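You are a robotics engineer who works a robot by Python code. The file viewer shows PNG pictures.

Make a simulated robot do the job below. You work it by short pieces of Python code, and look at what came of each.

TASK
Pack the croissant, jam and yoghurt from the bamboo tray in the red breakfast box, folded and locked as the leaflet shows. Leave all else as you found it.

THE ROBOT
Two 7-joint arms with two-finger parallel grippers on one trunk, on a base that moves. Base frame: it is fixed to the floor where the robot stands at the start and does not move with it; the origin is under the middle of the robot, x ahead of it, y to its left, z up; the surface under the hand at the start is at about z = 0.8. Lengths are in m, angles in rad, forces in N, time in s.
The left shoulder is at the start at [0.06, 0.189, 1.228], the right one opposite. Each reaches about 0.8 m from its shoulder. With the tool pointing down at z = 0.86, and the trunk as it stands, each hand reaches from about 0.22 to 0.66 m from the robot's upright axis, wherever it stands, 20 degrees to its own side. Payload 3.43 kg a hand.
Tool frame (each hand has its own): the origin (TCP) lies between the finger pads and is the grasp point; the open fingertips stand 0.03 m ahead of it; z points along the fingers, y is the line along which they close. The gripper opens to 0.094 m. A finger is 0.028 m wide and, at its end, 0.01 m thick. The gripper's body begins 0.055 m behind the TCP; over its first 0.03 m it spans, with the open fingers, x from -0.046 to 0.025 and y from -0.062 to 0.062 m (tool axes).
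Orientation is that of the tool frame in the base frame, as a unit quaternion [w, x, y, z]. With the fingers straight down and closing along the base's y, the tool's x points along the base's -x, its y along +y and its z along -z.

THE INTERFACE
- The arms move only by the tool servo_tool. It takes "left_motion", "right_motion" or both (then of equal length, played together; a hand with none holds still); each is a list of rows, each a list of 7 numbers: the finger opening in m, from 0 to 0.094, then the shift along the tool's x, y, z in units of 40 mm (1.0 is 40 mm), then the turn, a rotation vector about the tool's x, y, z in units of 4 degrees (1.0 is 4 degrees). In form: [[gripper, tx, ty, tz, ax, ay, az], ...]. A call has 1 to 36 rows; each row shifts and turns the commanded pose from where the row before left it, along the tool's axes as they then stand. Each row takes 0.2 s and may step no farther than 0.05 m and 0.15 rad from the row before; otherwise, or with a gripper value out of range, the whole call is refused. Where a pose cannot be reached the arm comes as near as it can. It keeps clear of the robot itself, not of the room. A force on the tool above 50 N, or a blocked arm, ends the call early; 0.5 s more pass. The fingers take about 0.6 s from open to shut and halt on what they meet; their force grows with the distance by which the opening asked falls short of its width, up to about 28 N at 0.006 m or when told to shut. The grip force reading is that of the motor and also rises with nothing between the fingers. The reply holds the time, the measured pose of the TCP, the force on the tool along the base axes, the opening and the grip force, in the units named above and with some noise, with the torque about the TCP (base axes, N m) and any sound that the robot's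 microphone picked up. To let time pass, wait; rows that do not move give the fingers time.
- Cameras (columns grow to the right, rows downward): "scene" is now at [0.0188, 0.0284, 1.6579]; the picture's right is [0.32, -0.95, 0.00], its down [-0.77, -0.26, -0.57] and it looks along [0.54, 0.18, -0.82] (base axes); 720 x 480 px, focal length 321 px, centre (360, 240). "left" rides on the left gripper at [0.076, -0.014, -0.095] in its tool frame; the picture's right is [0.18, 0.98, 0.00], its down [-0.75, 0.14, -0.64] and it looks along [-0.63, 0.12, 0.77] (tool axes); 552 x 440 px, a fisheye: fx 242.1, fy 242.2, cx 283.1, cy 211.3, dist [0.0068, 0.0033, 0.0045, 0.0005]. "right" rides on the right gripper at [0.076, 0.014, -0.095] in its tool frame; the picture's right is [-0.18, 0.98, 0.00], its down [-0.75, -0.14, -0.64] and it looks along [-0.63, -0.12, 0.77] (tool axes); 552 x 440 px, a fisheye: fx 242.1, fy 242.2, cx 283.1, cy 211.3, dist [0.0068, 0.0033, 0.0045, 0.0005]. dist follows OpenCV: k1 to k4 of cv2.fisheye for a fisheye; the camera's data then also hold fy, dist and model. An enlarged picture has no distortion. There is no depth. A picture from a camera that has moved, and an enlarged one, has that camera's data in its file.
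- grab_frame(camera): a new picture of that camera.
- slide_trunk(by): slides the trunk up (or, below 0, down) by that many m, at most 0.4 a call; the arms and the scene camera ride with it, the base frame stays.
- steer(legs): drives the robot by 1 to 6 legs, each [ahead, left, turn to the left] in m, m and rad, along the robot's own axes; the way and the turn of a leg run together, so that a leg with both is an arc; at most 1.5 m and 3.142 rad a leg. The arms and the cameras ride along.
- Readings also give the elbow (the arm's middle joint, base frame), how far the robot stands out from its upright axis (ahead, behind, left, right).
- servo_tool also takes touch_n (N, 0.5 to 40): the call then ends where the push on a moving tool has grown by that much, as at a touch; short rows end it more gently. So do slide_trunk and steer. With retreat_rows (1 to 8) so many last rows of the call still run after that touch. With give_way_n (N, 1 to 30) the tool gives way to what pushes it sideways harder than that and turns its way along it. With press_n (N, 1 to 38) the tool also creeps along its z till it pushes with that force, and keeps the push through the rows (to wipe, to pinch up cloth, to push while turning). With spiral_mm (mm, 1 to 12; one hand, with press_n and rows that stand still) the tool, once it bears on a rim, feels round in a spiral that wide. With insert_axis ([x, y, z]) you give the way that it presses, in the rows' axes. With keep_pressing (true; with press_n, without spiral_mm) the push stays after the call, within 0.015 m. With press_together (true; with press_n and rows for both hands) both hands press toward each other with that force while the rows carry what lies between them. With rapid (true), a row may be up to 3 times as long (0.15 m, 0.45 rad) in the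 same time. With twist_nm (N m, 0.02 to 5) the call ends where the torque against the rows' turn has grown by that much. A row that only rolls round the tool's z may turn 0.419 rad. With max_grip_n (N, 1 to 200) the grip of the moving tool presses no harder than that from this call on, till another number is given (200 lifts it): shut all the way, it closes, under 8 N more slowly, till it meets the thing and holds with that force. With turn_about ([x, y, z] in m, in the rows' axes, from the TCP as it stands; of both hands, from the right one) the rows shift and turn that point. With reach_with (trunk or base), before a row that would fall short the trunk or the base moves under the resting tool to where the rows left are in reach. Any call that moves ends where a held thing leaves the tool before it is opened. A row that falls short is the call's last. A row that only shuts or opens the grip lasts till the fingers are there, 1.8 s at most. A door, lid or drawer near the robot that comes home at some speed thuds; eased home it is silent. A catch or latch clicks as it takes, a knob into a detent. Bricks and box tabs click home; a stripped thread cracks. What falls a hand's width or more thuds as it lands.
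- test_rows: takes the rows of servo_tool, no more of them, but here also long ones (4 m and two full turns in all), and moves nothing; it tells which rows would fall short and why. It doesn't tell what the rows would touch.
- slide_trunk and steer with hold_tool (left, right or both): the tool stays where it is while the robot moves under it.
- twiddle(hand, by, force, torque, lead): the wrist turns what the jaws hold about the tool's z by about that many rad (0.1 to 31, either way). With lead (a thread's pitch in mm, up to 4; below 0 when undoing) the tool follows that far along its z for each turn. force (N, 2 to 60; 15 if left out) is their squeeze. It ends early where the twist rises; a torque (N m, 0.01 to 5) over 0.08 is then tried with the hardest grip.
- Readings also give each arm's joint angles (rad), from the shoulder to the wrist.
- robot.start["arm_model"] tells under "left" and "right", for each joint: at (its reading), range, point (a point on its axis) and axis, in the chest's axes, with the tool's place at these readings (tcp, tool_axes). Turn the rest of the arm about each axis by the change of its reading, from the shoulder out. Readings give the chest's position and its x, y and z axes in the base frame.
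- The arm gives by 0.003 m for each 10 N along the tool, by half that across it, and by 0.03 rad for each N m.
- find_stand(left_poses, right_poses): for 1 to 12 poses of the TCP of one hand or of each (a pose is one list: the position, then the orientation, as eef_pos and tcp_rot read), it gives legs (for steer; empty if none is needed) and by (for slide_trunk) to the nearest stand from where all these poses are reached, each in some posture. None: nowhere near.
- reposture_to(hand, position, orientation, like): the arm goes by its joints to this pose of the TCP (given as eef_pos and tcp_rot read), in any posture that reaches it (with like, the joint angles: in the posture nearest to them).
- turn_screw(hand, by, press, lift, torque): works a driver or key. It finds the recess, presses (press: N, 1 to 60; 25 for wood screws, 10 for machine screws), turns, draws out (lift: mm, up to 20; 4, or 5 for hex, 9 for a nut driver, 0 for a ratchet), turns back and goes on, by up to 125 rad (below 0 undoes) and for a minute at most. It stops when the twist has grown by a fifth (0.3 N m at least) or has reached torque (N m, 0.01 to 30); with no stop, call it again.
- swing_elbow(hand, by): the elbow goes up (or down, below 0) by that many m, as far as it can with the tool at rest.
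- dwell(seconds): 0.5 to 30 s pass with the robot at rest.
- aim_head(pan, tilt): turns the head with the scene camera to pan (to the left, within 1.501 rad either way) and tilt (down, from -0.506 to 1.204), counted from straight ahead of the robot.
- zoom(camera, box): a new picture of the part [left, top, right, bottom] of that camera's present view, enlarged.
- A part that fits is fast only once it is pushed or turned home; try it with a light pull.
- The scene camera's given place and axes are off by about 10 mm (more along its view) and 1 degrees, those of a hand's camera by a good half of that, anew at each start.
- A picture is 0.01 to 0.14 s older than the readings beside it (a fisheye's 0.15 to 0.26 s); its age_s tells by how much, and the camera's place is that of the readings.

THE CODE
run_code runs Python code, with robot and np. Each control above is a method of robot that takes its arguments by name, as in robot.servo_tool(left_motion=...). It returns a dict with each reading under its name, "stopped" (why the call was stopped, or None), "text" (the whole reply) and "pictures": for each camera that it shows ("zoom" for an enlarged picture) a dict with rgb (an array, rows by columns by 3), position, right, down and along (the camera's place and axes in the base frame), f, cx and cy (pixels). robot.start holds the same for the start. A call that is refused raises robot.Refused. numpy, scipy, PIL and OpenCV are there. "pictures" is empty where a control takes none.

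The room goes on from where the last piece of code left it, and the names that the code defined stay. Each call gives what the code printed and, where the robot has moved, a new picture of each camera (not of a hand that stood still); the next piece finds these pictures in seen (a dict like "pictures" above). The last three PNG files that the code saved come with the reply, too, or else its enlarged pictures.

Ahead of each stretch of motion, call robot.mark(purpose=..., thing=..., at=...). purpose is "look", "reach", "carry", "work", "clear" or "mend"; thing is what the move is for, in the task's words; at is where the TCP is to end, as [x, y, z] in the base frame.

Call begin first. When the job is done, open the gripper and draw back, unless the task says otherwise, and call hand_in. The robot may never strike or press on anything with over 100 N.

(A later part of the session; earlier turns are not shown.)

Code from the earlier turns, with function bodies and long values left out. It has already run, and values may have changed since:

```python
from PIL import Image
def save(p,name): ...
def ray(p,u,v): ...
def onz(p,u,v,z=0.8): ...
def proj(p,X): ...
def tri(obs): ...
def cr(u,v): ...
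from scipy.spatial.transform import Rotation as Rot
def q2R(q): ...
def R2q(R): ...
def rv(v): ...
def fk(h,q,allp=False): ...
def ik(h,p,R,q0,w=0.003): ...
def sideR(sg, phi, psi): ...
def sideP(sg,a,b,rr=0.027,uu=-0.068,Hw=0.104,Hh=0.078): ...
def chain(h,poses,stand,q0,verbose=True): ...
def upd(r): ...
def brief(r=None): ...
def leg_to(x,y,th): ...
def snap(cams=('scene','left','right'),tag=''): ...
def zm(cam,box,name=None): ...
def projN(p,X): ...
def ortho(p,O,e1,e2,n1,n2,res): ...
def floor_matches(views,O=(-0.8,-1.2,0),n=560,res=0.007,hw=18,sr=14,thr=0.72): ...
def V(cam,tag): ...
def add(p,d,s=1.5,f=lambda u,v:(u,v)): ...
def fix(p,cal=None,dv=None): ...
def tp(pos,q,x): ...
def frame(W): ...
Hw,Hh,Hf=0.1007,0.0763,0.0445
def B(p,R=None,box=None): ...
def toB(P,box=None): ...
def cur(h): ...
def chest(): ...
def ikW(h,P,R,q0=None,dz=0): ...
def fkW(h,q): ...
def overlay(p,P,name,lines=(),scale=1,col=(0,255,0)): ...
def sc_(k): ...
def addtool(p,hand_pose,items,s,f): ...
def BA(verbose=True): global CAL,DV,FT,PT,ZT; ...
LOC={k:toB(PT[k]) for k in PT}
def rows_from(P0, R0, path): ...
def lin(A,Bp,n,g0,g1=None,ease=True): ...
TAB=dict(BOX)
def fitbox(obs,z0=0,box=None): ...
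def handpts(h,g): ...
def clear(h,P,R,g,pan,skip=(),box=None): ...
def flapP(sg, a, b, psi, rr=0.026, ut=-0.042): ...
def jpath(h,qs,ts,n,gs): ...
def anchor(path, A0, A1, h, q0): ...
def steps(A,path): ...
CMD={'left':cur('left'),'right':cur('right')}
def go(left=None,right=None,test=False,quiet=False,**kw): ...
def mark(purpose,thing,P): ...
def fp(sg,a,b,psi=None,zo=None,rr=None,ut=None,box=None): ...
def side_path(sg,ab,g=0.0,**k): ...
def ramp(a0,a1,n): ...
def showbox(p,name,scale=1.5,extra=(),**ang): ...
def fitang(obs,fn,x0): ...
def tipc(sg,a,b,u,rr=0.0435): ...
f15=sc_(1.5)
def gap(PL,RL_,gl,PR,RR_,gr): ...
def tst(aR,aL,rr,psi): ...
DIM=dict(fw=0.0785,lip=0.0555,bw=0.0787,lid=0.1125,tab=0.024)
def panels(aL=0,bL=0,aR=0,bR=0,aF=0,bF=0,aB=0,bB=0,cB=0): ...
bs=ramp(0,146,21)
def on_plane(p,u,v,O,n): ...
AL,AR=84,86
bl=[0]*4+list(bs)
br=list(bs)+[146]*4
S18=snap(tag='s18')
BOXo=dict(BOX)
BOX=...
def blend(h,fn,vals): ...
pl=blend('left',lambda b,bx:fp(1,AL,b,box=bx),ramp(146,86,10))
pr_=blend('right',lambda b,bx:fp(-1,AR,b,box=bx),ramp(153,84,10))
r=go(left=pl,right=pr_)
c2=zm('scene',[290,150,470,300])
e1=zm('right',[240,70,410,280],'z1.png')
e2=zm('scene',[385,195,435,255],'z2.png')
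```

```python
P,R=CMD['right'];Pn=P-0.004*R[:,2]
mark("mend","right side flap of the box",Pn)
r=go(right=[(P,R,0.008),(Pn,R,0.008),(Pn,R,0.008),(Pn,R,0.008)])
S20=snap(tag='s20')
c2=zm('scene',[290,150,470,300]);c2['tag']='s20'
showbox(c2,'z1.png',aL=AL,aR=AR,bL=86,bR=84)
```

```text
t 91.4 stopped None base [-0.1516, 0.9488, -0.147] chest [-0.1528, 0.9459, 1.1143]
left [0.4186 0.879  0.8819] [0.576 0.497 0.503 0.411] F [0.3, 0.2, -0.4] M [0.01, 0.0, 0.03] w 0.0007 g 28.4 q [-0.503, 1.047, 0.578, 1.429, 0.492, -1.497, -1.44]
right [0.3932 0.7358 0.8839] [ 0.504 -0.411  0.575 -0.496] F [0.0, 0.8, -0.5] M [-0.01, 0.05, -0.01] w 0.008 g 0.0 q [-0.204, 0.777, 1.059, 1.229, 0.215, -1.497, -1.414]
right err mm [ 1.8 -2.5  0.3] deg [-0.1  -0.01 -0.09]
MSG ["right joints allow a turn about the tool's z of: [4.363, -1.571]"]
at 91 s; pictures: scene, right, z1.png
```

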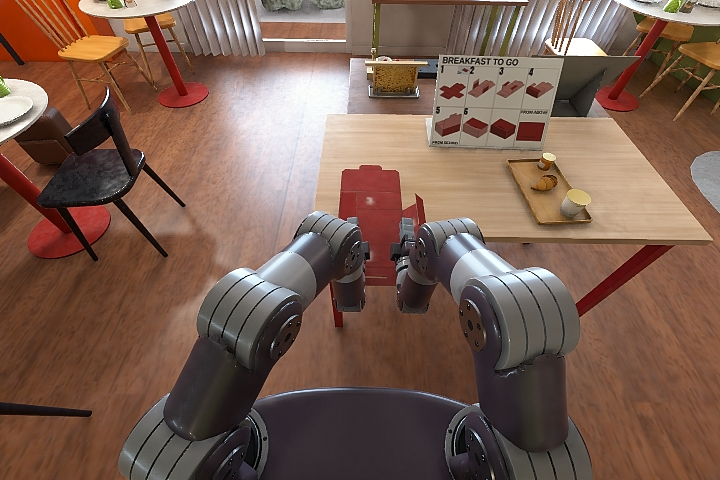

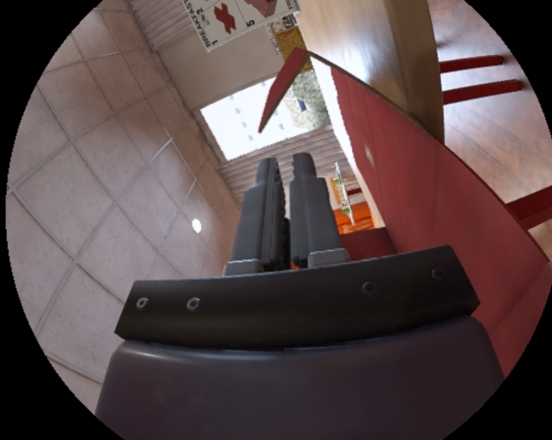

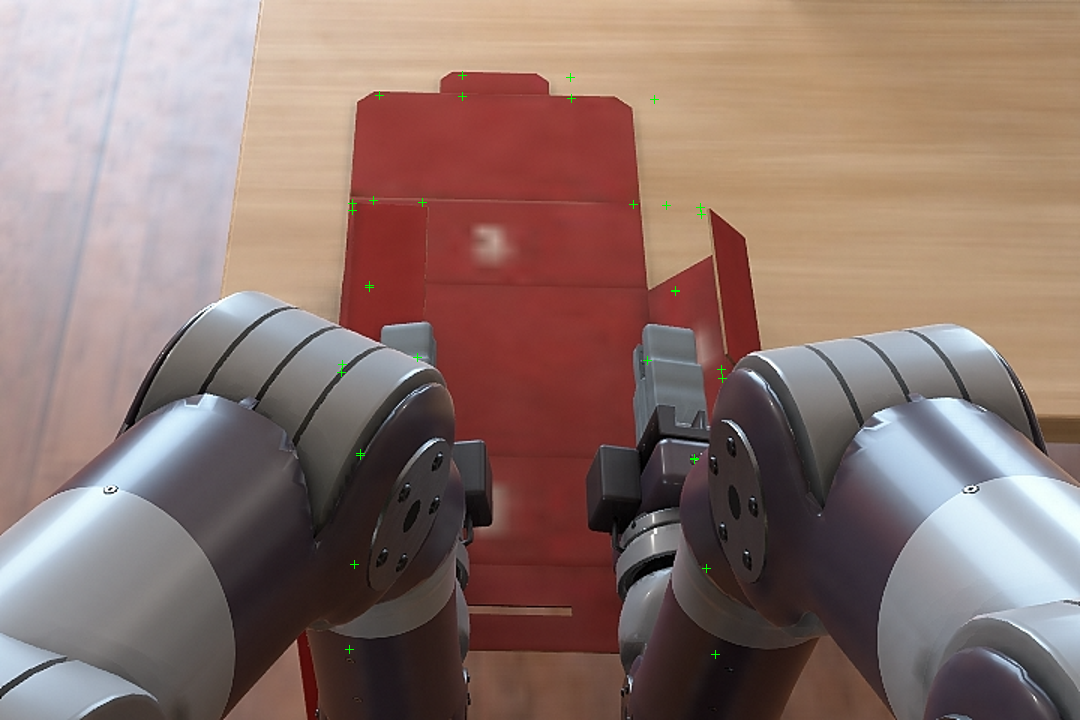

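```python
P,R=CMD['left'];Pn=P-0.03*BOX['R'][:,0]
mark("mend","left side flap of the box",Pn)
r=go(left=[(P,R,0.02)]+lin((P,R),(Pn,R),3,0.03,0.03))
S21=snap(tag='s21')
c2=zm('scene',[290,150,470,300]);c2['tag']='s21'
save(c2,'z1.png')
Image.fromarray(np.hstack([S21['left']['rgb'],S21['right']['rgb']])).resize((1656,660),Image.BICUBIC).save('z2.png')
showbox(c2,'z1.png',aL=AL,aR=55,bL=70,bR=84)
```

```text
t 92.9 stopped None base [-0.1516, 0.9488, -0.147] chest [-0.153, 0.9459, 1.1144]
left [0.3867 0.885  0.8809] [0.575 0.497 0.503 0.41 ] F [-0.5, 0.3, 0.1] M [0.0, 0.0, -0.01] w 0.0301 g 0.0 q [-0.545, 1.004, 0.635, 1.504, 0.532, -1.571, -1.4]
right [0.3932 0.7358 0.8839] [ 0.504 -0.411  0.575 -0.496] F [0.0, 0.1, 0.7] M [0.04, 0.02, -0.01] w 0.008 g 0.0 q [-0.204, 0.777, 1.059, 1.229, 0.215, -1.497, -1.414]
left err mm [-1.1  0.7 -2.5] deg [ 0.16  0.05 -0.28]
MSG ["left joints allow a turn about the tool's z of: [1.571, -4.363]"]
at 93 s; pictures: scene, left, z2.png, z1.png
```

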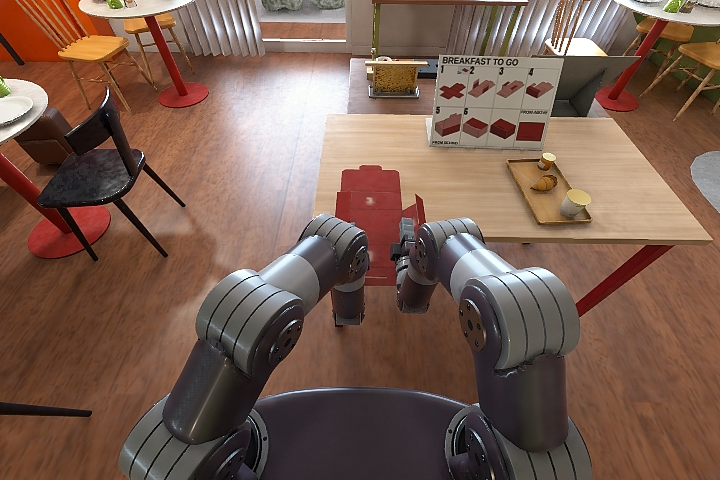

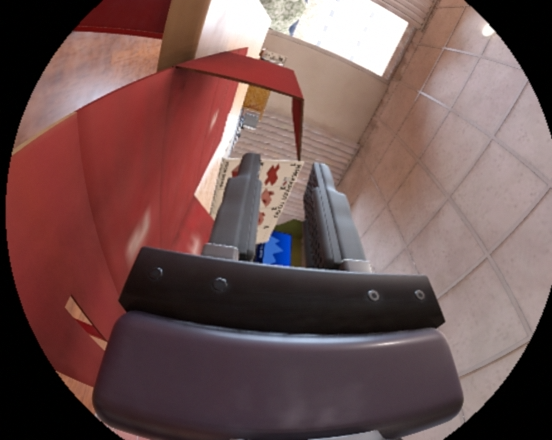

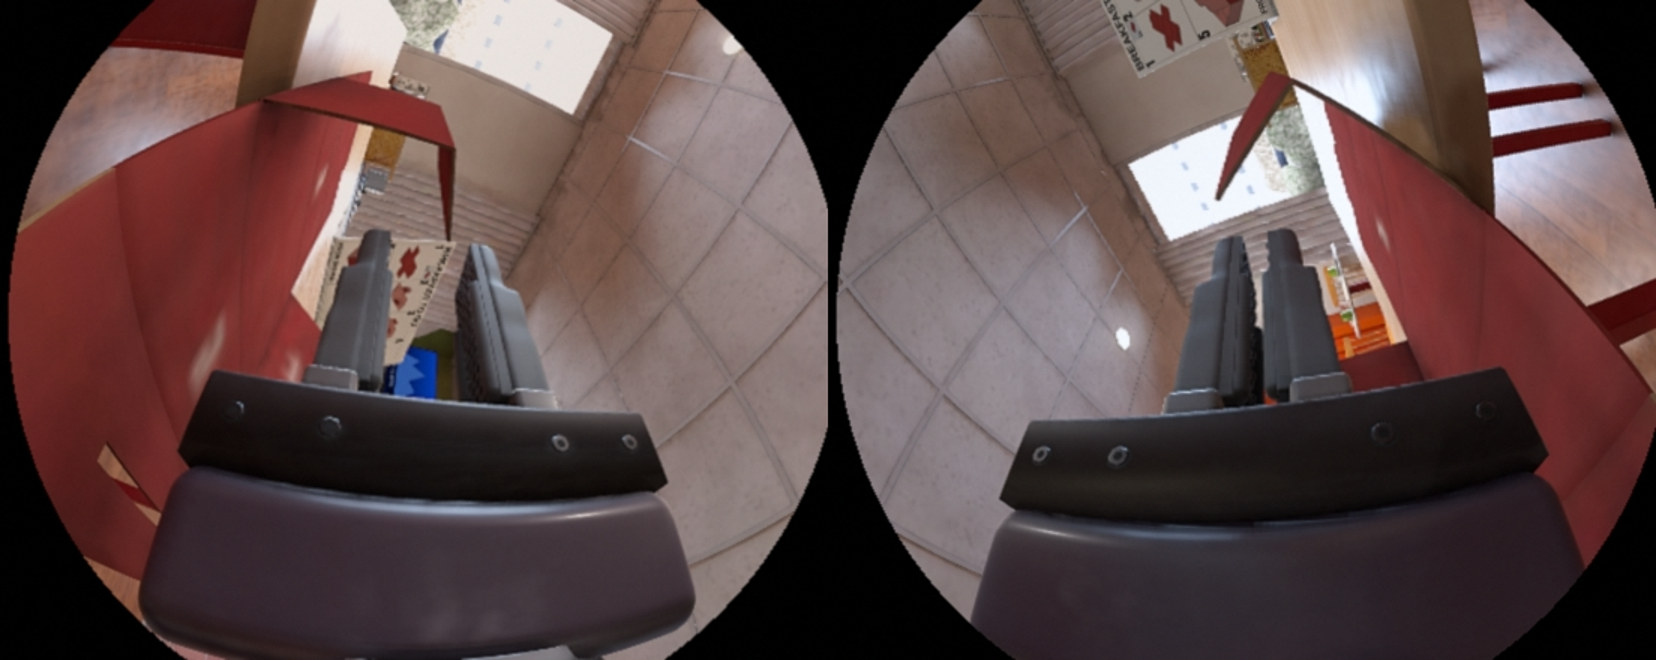

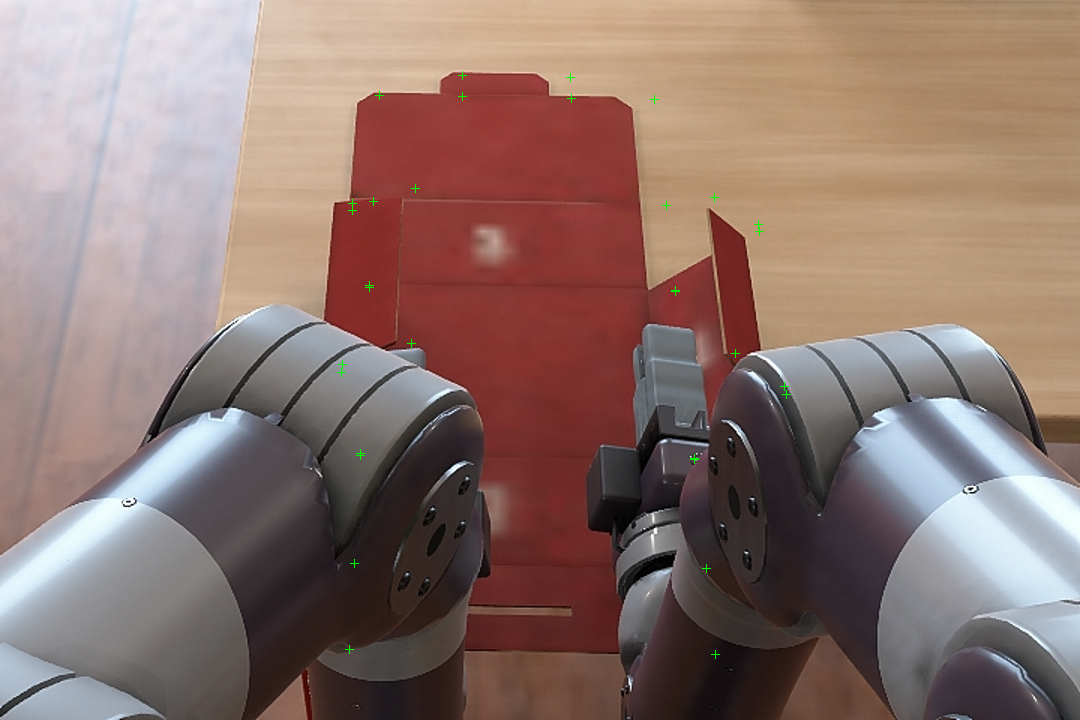

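```python
LOC.update({'lidcR':np.array([0.246,-0.1007,0.001]),'lidcL':np.array([0.246,0.1007,0.001]),'lidendR':np.array([0.2577,-0.089,0.001]),'lidendL':np.array([0.2577,0.089,0.001])})
BOX=fitbox([(c2,*f15(358,102),LOC['lidcL']),(c2,*f15(633,108),LOC['lidcR']),(c2,*f15(374,93),LOC['lidendL']),(c2,*f15(614,97),LOC['lidendR']),(c2,*f15(648,289),LOC['bBR']),(c2,*f15(572,607),LOC['slot2'])])
def h2(sg,a,u): return sideP(sg,a,0,0,u,Hw,Hh)
print('left');fitang([(c2,*f15(334,203)),(c2,*f15(402,198)),(c2,*f15(396,343)),(S21['left'],303,98),(S21['left'],299.5,160),(S21['left'],294,70)],lambda x:[h2(1,x[0],0.068),tipc(1,x[0],x[1],0.0575),tipc(1,x[0],x[1],-0.0585),h2(1,x[0],-0.0685),tipc(1,x[0],x[1],-0.0585),h2(1,x[0],0.068)],[85.,75.])
print('right');fitang([(c2,*f15(746,239)),(c2,*f15(709,209)),(S21['right'],309,53),(S21['right'],259.5,132.5)],lambda x:[h2(-1,x[0],0.068),tipc(-1,x[0],x[1],0.0575),h2(-1,x[0],-0.0685),tipc(-1,x[0],x[1],-0.0585)],[55.,80.])
print(toB(BOX['o'],TAB),toB(cur('left')[0]),toB(cur('right')[0]))
```

```text
fit [0.0046 0.0176] -0.3941288786554449 res mm [-1.1  0.7  0.3  0.3 -0.5 -0.2  1.9  0.3  0.1 -0.7 -0.1 -0.5]
left
[88.823  72.9456] [ 0.7 -2.3 -0.7 -0.9 -1.3 -1.   0.7  1.6 -1.4 -1.5 -0.7  0.5]
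right
[44.1403 87.7739] [-0.2 -3.2 -0.3 -0.7 -3.3 -0.9  1.  -2.1]
[-0.2225 -0.0005  0.    ] [-0.1085  0.0549  0.0806] [-0.0781 -0.0913  0.0836]
at 93 s; pictures: none, as the robot has not moved
```

```python
def toolR(yaw,pitch,cam):
    # box/table frame; tool points along yaw (deg, left +), pitched down; cam: 'L','R' (camera to that side, jaws in the upright plane) or 'D'
    y,p=np.radians(yaw),np.radians(pitch)
    z=np.array([np.cos(y)*np.cos(p),np.sin(y)*np.cos(p),-np.sin(p)]);l=np.array([-np.sin(y),np.cos(y),0])
    x={'L':l,'R':-l,'D':np.cross(l,z)}[cam] if isinstance(cam,str) else np.cos(np.radians(cam))*np.cross(l,z)+np.sin(np.radians(cam))*l
    return np.c_[x,np.cross(z,x),z]
def spline(h,way,n,gs):
    # way: list of (P,R) after the commanded pose
    pts_=[CMD[h]]+list(way);d=[0]
    for a,b in zip(pts_,pts_[1:]): d.append(d[-1]+max(np.linalg.norm(b[0]-a[0]),0.2*np.linalg.norm(Rot.from_matrix(a[1].T@b[1]).as_rotvec()),1e-3))
    d=np.array(d)/d[-1]
    from scipy.interpolate import PchipInterpolator
    from scipy.spatial.transform import Slerp
    cs=PchipInterpolator(d,np.array([p[0] for p in pts_]));sl=Slerp(d,Rot.from_matrix(np.array([p[1] for p in pts_])))
    out=[]
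    for i in range(1,n+1):
        s=i/n;s=min(1,0.65*s+0.35*s*s*(3-2*s));out.append((cs(s),sl(s).as_matrix(),float(np.interp(i/n,np.linspace(0,1,len(gs)),gs))))
    return out
RLl=toolR(-35,0,'L');lipP=np.array([-0.176,0.073,-0.001])-0.03*RLl[:,2]
def rod(sg,a,R,rad=0.062,u=-0.045,off=0.001):
    # closed fingertips touch the outer face of a side wall at angle a
    an=np.radians(a);d=np.array([0,sg*np.cos(an),np.sin(an)]);n=np.array([0,sg*np.sin(an),-np.cos(an)])
    C=np.array([[x,y,z] for x in(-.014,.014) for y,z in((-.0105,.03),(.0105,.03),(-.0135,.006),(.0135,.006))])@R.T
    k=np.argmin(C@n);ctr=0.03*R[:,2]
    P=np.array([0,sg*Hw,0])+d*rad+n*off-C[k];P[0]=u-ctr[0]
    w=np.exp(-(C@n-(C@n).min())/0.003);cm=(C*w[:,None]).sum(0)/w.sum()
    P+=d*((C[k]-cm)@d)
    return P
RRd=toolR(15,12,'R')
PN=dict(aL=89,bL=73,aR=44,bR=88)
pl=spline('left',[B([-0.15,0.11,0.07],toolR(-12,0,'L')),B(lipP-0.055*RLl[:,2]+[0,0,0.012],RLl),B(lipP-0.03*RLl[:,2],RLl),B(lipP,RLl)],14,[0.03,0.05,0.04,0.03])
r0=rod(-1,36,RRd)
pr_=spline('right',[B([-0.112,-0.105,0.082],toolR(4,3,'R')),B([-0.122,-0.165,0.06],RRd),B(r0+[-0.028,-0.006,0.005],RRd),B(r0,RRd)],14,[0.008,0.002,0.002])
for a,b in zip(pl,pr_): print(toB(a[0]),clear('left',*a,panels(**PN)),'|',toB(b[0]),clear('right',*b,panels(**PN)),round(gap(*a,*b),3))
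push=[(*B(rod(-1,a,RRd),RRd),0.002) for a in ramp(36,128,11)]
for a,b in list(zip(ramp(36,128,11),push))[::2]: print(round(a),toB(b[0]),clear('right',*b,panels(aL=89,bL=73,aR=a,bR=88)),round(gap(*pl[-1],*b),3))
print(steps(CMD['left'],pl),steps(CMD['right'],pr_+push))
t=go(left=pl,right=pr_+push,test=True)
```

```text
[-0.1139  0.0672  0.0821] L1:25 F1:28 L0:29 | [-0.0894 -0.0916  0.0833] R1:21 F0:33 F1:33 0.058
[-0.1223  0.0814  0.08  ] L0:26 F1:28 L1:34 | [-0.0991 -0.0957  0.083 ] R1:19 F1:34 F0:35 0.085
[-0.1324  0.0952  0.0768] F1:27 L0:33 F0:40 | [-0.1078 -0.1011  0.0825] R1:20 F1:35 F0:40 0.114
[-0.1439  0.1063  0.0725] F1:23 F0:34 L0:46 | [-0.1137 -0.1075  0.0816] R1:22 F1:35 R0:39 0.143
[-0.157   0.1126  0.067 ] F1:22 F0:28 L0:59 | [-0.1179 -0.119   0.0791] R1:24 R0:33 F1:34 0.171
[-0.1764  0.1167  0.0585] F1:20 F0:25 L0:78 | [-0.1208 -0.1345  0.0746] R0:26 R1:27 F1:34 0.199
[-0.1992  0.1194  0.0474] F1:10 F0:30 L0:100 | [-0.1223 -0.1504  0.0688] R0:24 R1:30 F1:37 0.216
[-0.221   0.1209  0.0352] F1:4 F0:46 base:120 | [-0.1223 -0.1627  0.062 ] R0:26 R1:31 F1:46 0.23
[-0.2376  0.1216  0.0232] F1:11 F0:61 base:137 | [-0.1193 -0.1695  0.0528] R0:22 R1:28 F1:49 0.239
[-0.2454  0.1218  0.0129] F1:20 F0:68 base:144 | [-0.1114 -0.1741  0.0397] R0:17 R1:23 F1:50 0.244
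[-0.2379  0.1164  0.0033] F1:18 F0:61 base:137 | [-0.1025 -0.1754  0.0307] R0:14 R1:22 table:45 0.24
[-0.2229  0.1059 -0.001 ] F1:16 F0:46 base:122 | [-0.0935 -0.1739  0.0276] R0:13 R1:22 table:36 0.228
[-0.2111  0.0976 -0.001 ] F1:15 F0:35 base:110 | [-0.0832 -0.1718  0.0257] R0:13 R1:20 table:25 0.217
[-0.2006  0.0902 -0.001 ] F1:14 F0:25 base:100 | [-0.0733 -0.1692  0.0251] R0:8 R1:15 table:16 0.207
42 [-0.0733 -0.1658  0.0309] R0:1 R1:7 table:20 0.204
58 [-0.0733 -0.1541  0.0445] R0:0 R1:9 F1:31 0.193
77 [-0.0733 -0.1375  0.0568] R0:1 R1:8 F1:26 0.176
97 [-0.0733 -0.1158  0.0699] R0:1 R1:3 F0:33 0.155
115 [-0.0733 -0.0967  0.0721] R0:1 R1:7 F0:35 0.137
128 [-0.0733 -0.0839  0.0659] R0:1 R1:9 F0:28 0.124
[0.0255 0.072 ] [0.017  0.0582]
every row is in reach
at 93 s; pictures: scene
```

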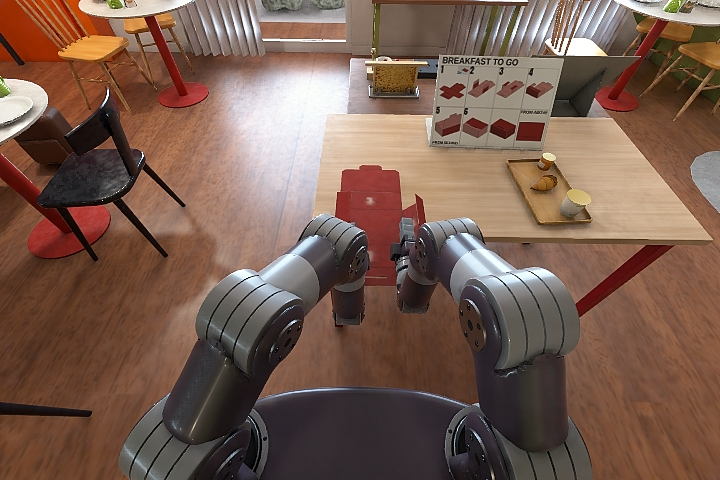

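```python
pl=spline('left',[B([-0.16,0.115,0.075],toolR(-14,0,'L')),B(lipP-0.066*RLl[:,2]+[0,0,0.022],RLl),B(lipP-0.045*RLl[:,2]+[0,0,0.002],RLl),B(lipP,RLl)],14,[0.03,0.04,0.04,0.03])
print([clear('left',*a,panels(**PN)).split()[0] for a in pl])
mark("mend","right side wall of the box",pr_[-1][0])
r=go(left=pl,right=pr_)
S22=snap(tag='s22')
c2=zm('scene',[290,150,470,300]);c2['tag']='s22'
showbox(c2,'z1.png',**PN)
e1=zm('left',[180,40,400,260]);overlay(e1,[B(LOC[k]) for k in('lipcL','lipendL','slot1','slot4')],'z2.png',scale=1.5)
```

```text
['L1:26', 'L0:28', 'F1:30', 'F1:29', 'F1:34', 'F1:32', 'F1:25', 'F1:19', 'F1:26', 'F1:28', 'F1:20', 'F1:17', 'F1:15', 'F1:14']
t 96.2 stopped None base [-0.1516, 0.9488, -0.147] chest [-0.1517, 0.9454, 1.1062]
left [0.3023 0.9349 0.799 ] [0.651 0.653 0.272 0.276] F [-0.6, -0.1, 0.1] M [0.01, 0.01, 0.0] w 0.0301 g 0.0 q [-0.058, 1.07, 1.044, 1.272, -0.586, -1.778, -1.712]
right [0.3872 0.6567 0.8256] [-0.468  0.577 -0.519  0.423] F [0.5, 0.2, 0.7] M [-0.01, 0.0, 0.0] w 0.0039 g 0.0 q [0.208, 0.86, 0.979, 1.192, -0.469, -1.269, -1.522]
left err mm [ 0.9  0.3 -0.3] deg [ 0.28 -0.24 -0.19]
right err mm [ 1.8 -1.4  0.2] deg [-0.11 -0.22  0.17]
MSG ["left joints allow a turn about the tool's z of: [1.396, -4.712]", "right joints allow a turn about the tool's z of: [4.538, -1.571]"]
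at 96 s; pictures: scene, right, left, z1.png, z2.png
```

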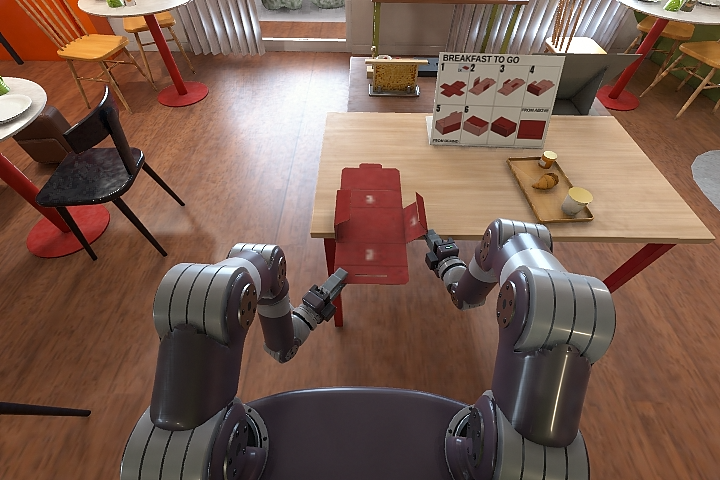

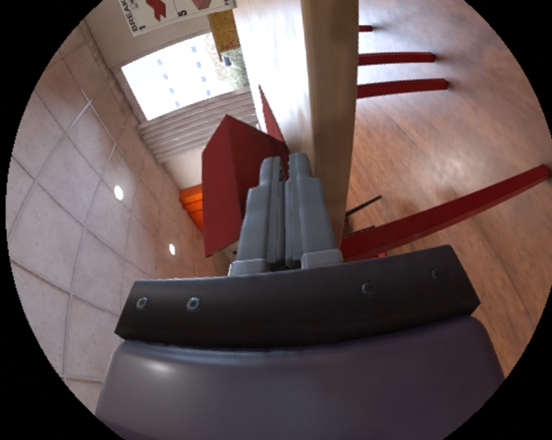

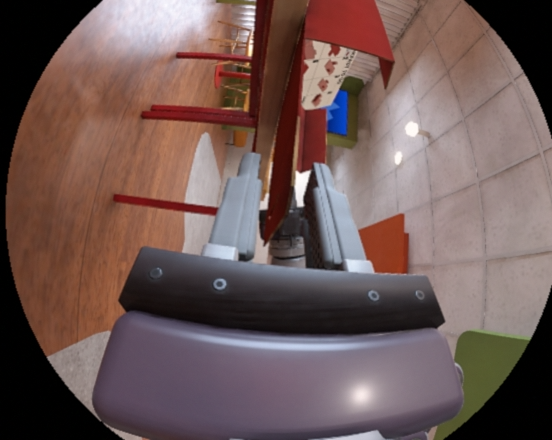

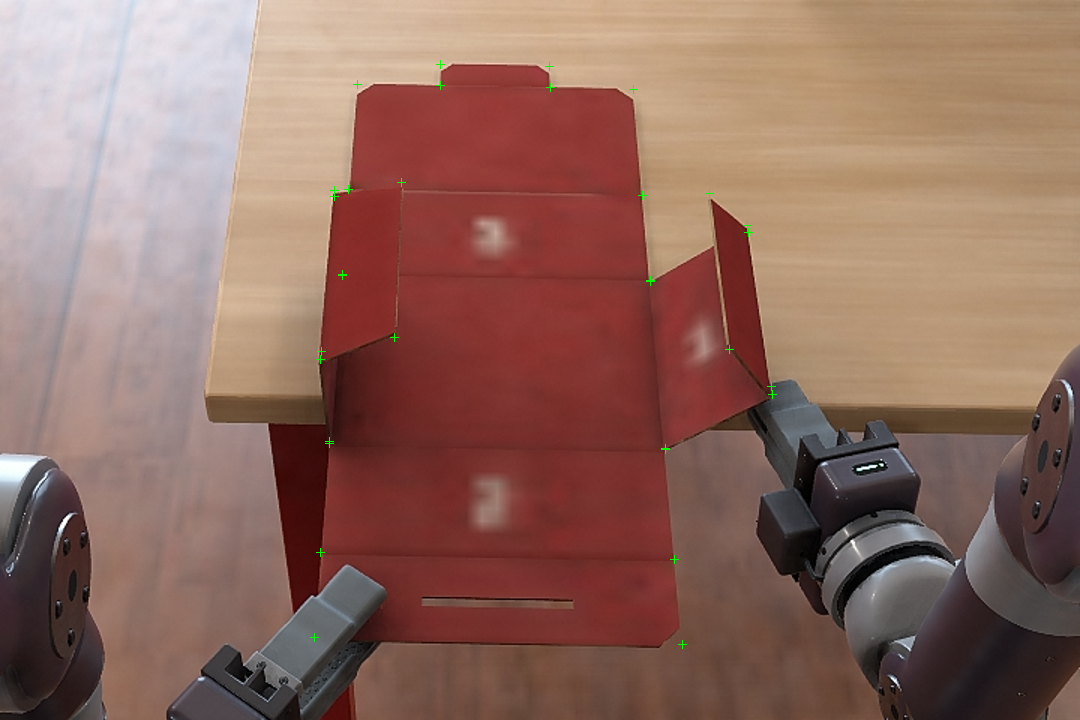

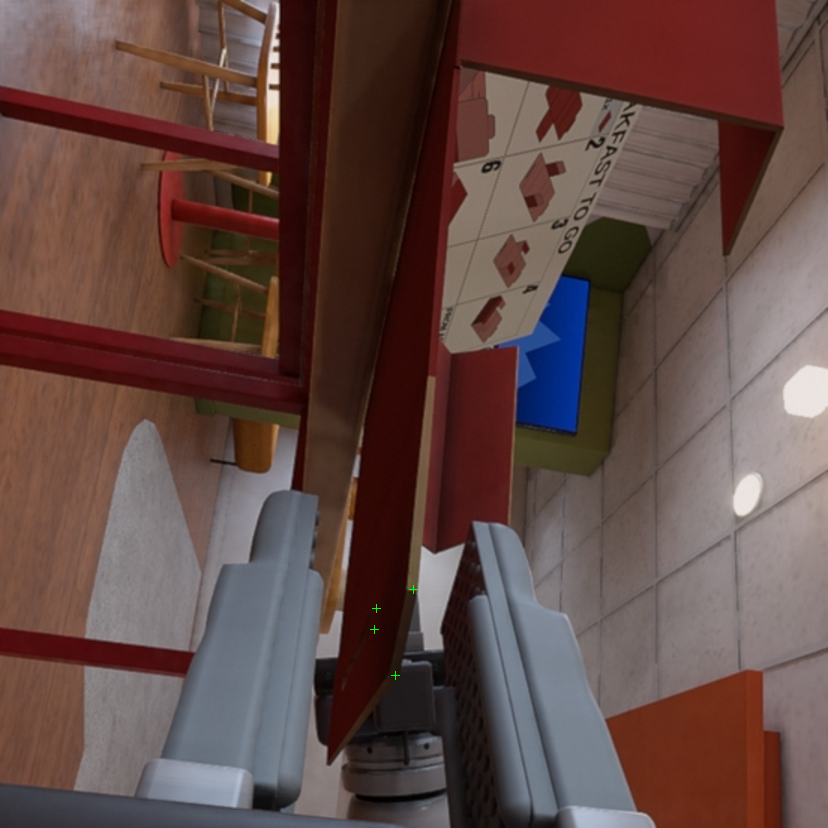

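```python
P,R=CMD['left'];P=P+[0,0,0.0015]
mark("mend","right side wall of the box",B(rod(-1,130,RRd,rad=0.06)))
r=go(left=[(P,R,0.014),(P,R,0.0)],quiet=True);print(r['left_width'],r['left_grip_force'])
push=[(*B(rod(-1,a,RRd,rad=0.06),RRd),0.002) for a in ramp(36,130,11)]
r=go(right=push)
S23=snap(tag='s23')
c2=zm('scene',[290,150,470,300]);c2['tag']='s23'
showbox(c2,'z1.png',aL=89,bL=73,aR=130,bR=88)
r=upd(robot.dwell(seconds=3))
back=[(*B(rod(-1,a,RRd,rad=0.06),RRd),0.002) for a in ramp(130,68,7)]
r=go(right=back)
S24=snap(tag='s24')
c2=zm('scene',[290,150,470,300]);c2['tag']='s24'
showbox(c2,'z2.png',aL=89,bL=73,aR=80,bR=88)
```

```text
left err mm [ 0.1 -0.   0.4] deg [ 0.24 -0.16 -0.26]
MSG ["left joints allow a turn about the tool's z of: [1.396, -4.712]"]
0.0052 28.1
t 99.4 stopped None base [-0.1516, 0.9488, -0.147] chest [-0.1517, 0.9458, 1.1062]
left [0.3014 0.9351 0.801 ] [0.65  0.653 0.273 0.276] F [-0.5, 1.6, 0.5] M [0.0, 0.02, 0.05] w 0.0052 g 27.7 q [-0.059, 1.063, 1.047, 1.279, -0.583, -1.78, -1.712]
right [0.4003 0.7411 0.8621] [-0.467  0.577 -0.52   0.423] F [0.1, -0.8, -0.3] M [-0.02, -0.02, -0.05] w 0.0039 g 0.1 q [-0.054, 0.702, 1.012, 1.307, -0.201, -1.248, -1.548]
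right err mm [ 1.1 -1.7 -1.3] deg [-0.13 -0.11  0.06]
MSG ["right joints allow a turn about the tool's z of: [4.538, -1.396]"]
t 104.1 stopped None base [-0.1516, 0.9488, -0.147] chest [-0.1518, 0.9453, 1.1062]
left [0.3014 0.9346 0.8011] [0.65  0.653 0.273 0.276] F [-0.5, 0.3, -0.3] M [-0.01, 0.02, 0.02] w 0.0051 g 28.0 q [-0.059, 1.063, 1.047, 1.279, -0.583, -1.778, -1.712]
right [0.3885 0.6794 0.8497] [-0.468  0.576 -0.52   0.423] F [0.9, -1.3, 0.7] M [0.03, 0.02, -0.04] w 0.0039 g 0.1 q [0.138, 0.749, 1.009, 1.272, -0.398, -1.264, -1.527]
right err mm [-0.8 -2.6  0.1] deg [-0.01 -0.22  0.05]
MSG ["right joints allow a turn about the tool's z of: [4.538, -1.396]"]
at 104 s; pictures: scene, right, left, z1.png, z2.png
```

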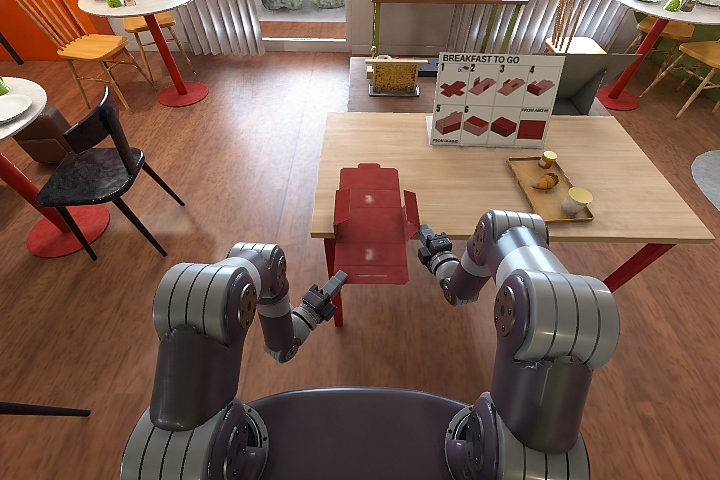

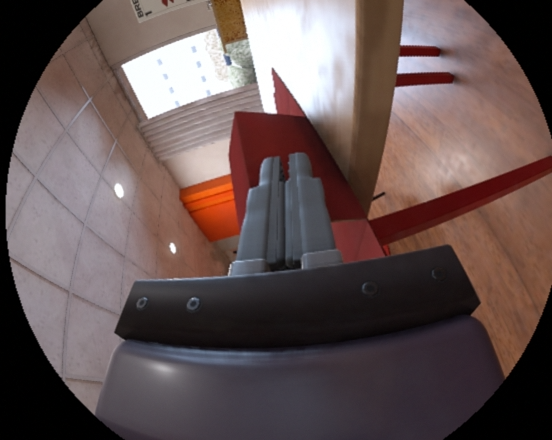

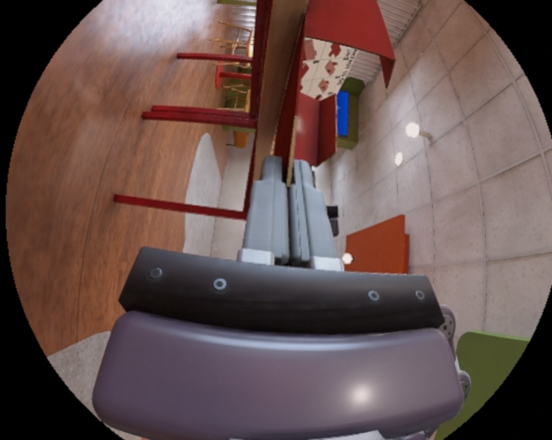

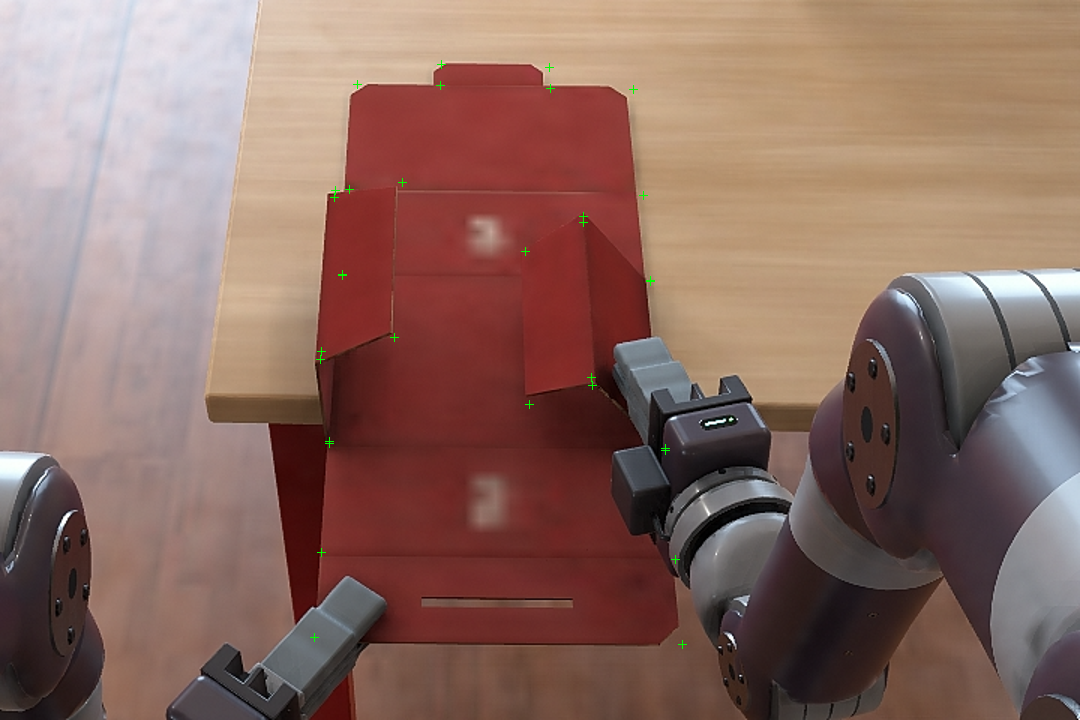

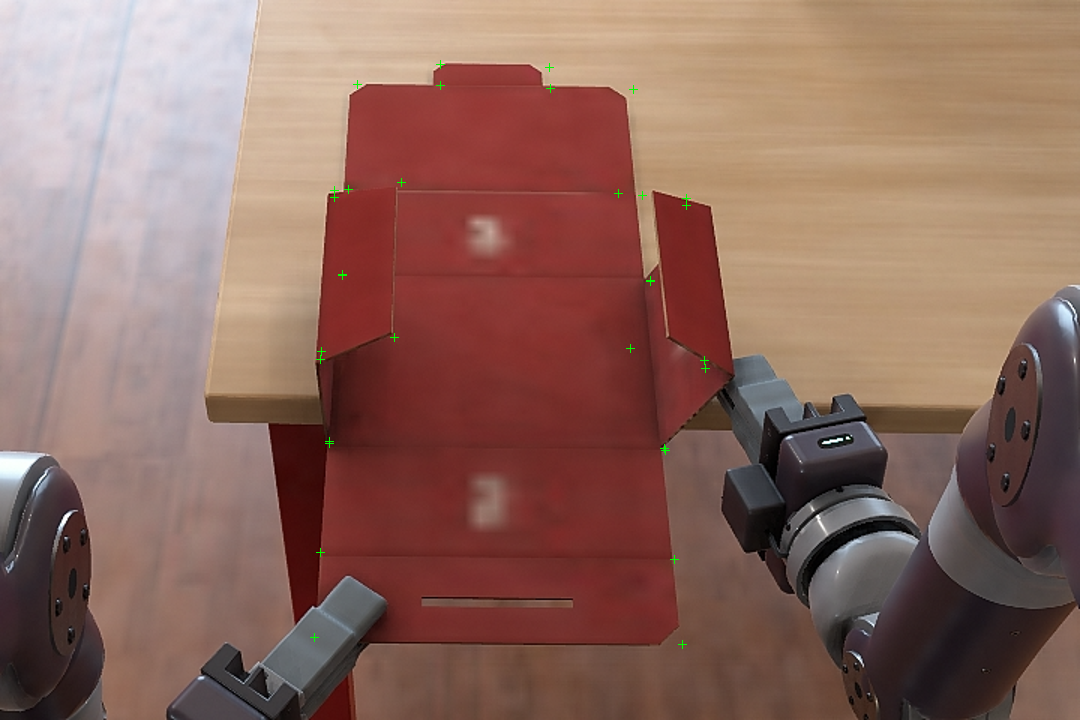

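```python
BOX=fitbox([(c2,*f15(350,95),LOC['lidcL']),(c2,*f15(626,97),LOC['lidcR']),(c2,*f15(366,84),LOC['lidendL']),(c2,*f15(610,87),LOC['lidendR']),(c2,*f15(645,279),LOC['bBR']),(c2,*f15(663,446),LOC['bFR']),(c2,*f15(573,599),LOC['slot2']),(c2,*f15(421,597),LOC['slot1'])])
fitang([(c2,*f15(711,207)),(c2,*f15(653,191)),(c2,*f15(667,337)),(c2,*f15(733,375))],lambda x:[h2(-1,x[0],0.068),tipc(-1,x[0],x[1],0.0575),tipc(-1,x[0],x[1],-0.0585),h2(-1,x[0],-0.0685)],[55.,80.])
print(clear('right',*cur('right'),0.004,panels(aL=89,bL=73,aR=64,bR=88)))
e1=zm('left',[235,110,345,270],'z1.png');e2=zm('scene',[405,215,440,250],'z2.png')
```

```text
fit [0.0009 0.0021] 0.7010405337107458 res mm [-0.8  0.1  1.   1.  -0.2  0.5  0.1  0.3 -0.2 -0.8  0.1  0.6 -0.2 -1.
  0.2 -0.6]
[65.1532 88.3819] [-0.6 -2.4 -0.5  0.5  0.9 -0.   1.  -0.9]
R0:0 R1:9 F1:28
at 104 s; pictures: z1.png, z2.png
```

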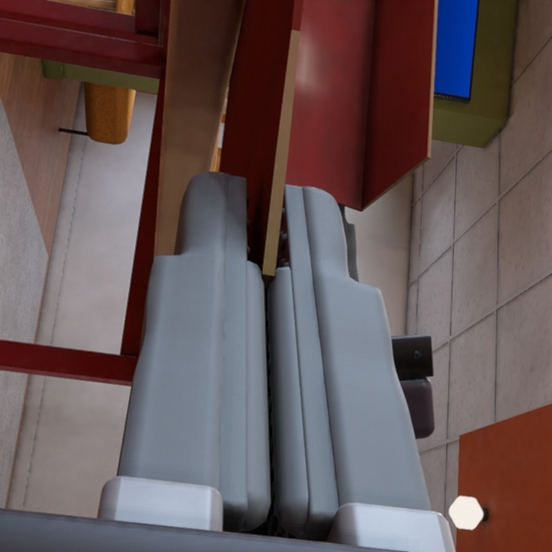

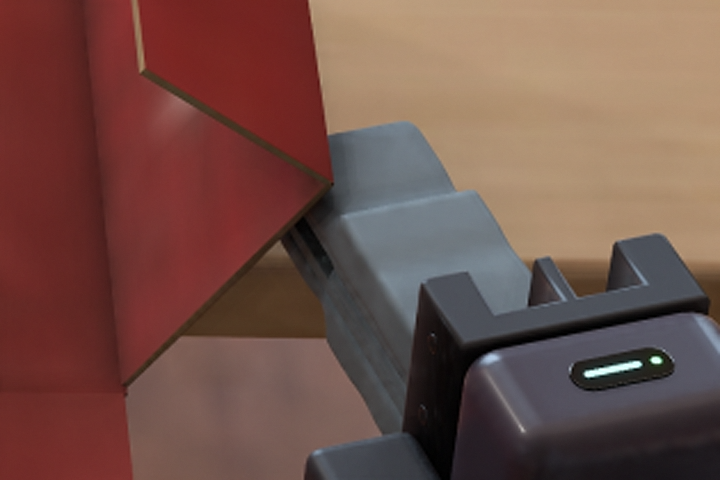

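```python
angs=ramp(68,152,10)
push=[(*B(rod(-1,a,RRd,rad=0.06),RRd),0.002) for a in angs]
print(clear('right',*push[-1],panels(aL=89,bL=73,aR=150,bR=88)),gap(*cur('left'),0.005,*push[-1]))
mark("mend","right side wall of the box",push[-1][0])
r=go(right=push)
S25=snap(tag='s25')
c2=zm('scene',[290,150,470,300]);c2['tag']='s25'
showbox(c2,'z1.png',aL=89,bL=73,aR=150,bR=88)
```

```text
R0:2 F0:9 F1:10 0.10764316222329874
t 106.5 stopped None base [-0.1516, 0.9488, -0.147] chest [-0.1517, 0.9458, 1.1063]
left [0.3018 0.9354 0.8009] [0.651 0.653 0.274 0.275] F [0.0, 1.2, 0.4] M [0.01, -0.04, 0.08] w 0.0051 g 27.7 q [-0.059, 1.063, 1.045, 1.279, -0.581, -1.778, -1.71]
right [0.4055 0.7578 0.8459] [-0.47   0.578 -0.518  0.421] F [-0.7, -2.2, 1.2] M [-0.04, -0.03, -0.02] w 0.0035 g 0.2 q [-0.101, 0.768, 1.005, 1.246, -0.162, -1.248, -1.552]
right err mm [ 2.2 -1.5 -0.4] deg [ 0.04 -0.22 -0.2 ]
MSG ["right joints allow a turn about the tool's z of: [4.538, -1.396]"]
at 107 s; pictures: scene, right, z1.png
```

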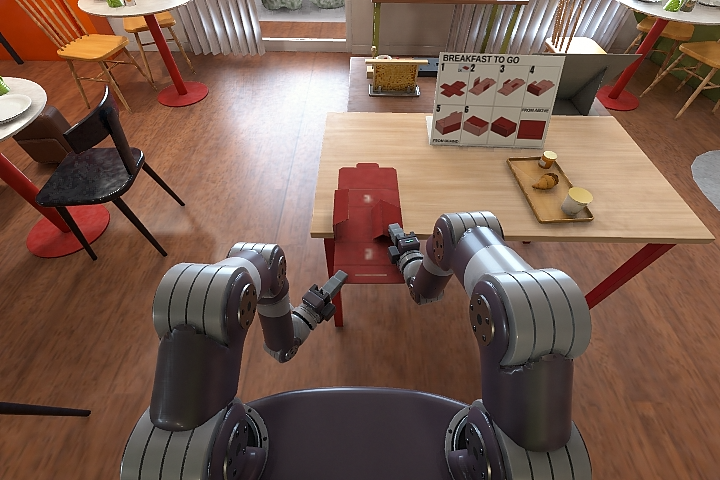

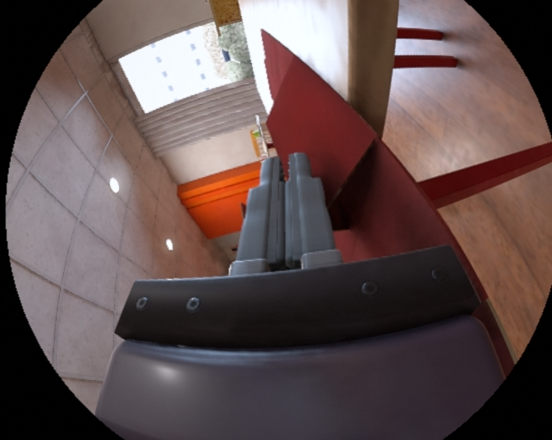

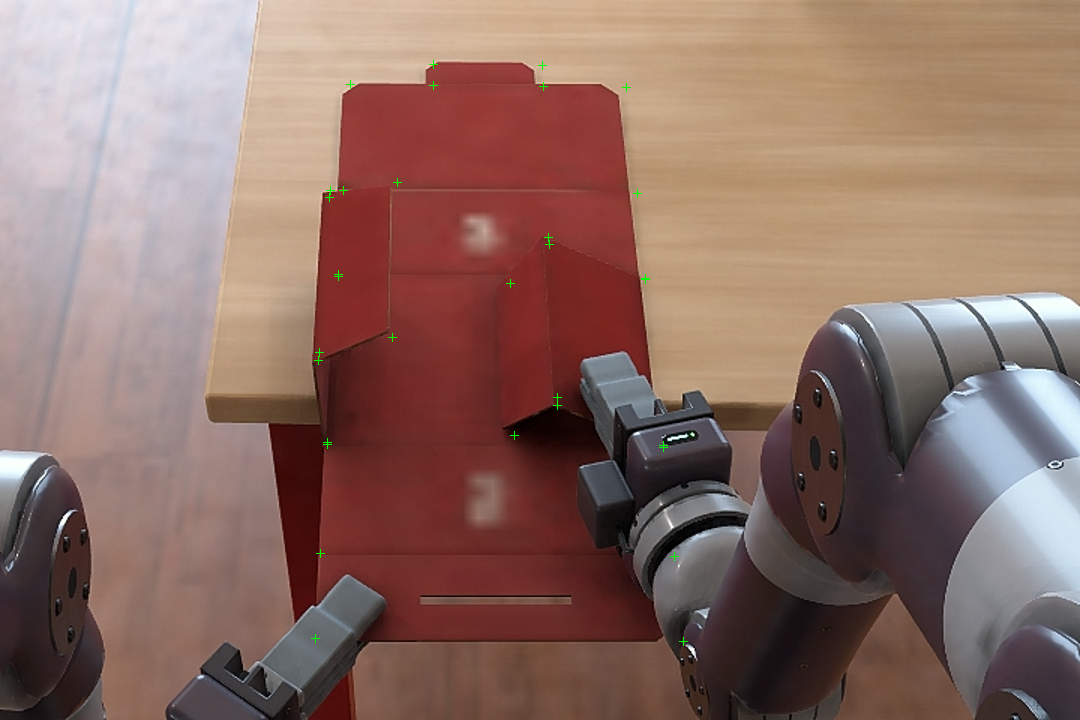

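```python
r=upd(robot.dwell(seconds=6))
back=[(*B(rod(-1,a,RRd,rad=0.06),RRd),0.002) for a in ramp(152,66,9)]
mark("clear","right side wall of the box",back[-1][0])
r=go(right=back)
S26=snap(tag='s26')
c2=zm('scene',[290,150,470,300]);c2['tag']='s26'
showbox(c2,'z1.png',aL=89,bL=73,aR=85,bR=85)
```

```text
t 114.8 stopped None base [-0.1516, 0.9488, -0.147] chest [-0.1517, 0.9454, 1.1062]
left [0.3019 0.934  0.7997] [0.651 0.653 0.274 0.275] F [1.2, 0.1, -0.3] M [-0.03, 0.02, 0.03] w 0.0051 g 28.2 q [-0.059, 1.061, 1.047, 1.281, -0.579, -1.778, -1.709]
right [0.392  0.6789 0.8491] [-0.47   0.578 -0.517  0.421] F [-0.4, -0.3, -0.9] M [0.0, 0.0, 0.01] w 0.0039 g 0.0 q [0.143, 0.761, 1.004, 1.251, -0.417, -1.251, -1.52]
right err mm [ 0.4 -2.4  0.7] deg [-0.01 -0.27 -0.13]
MSG ["right joints allow a turn about the tool's z of: [4.538, -1.571]"]
at 115 s; pictures: scene, right, z1.png
```

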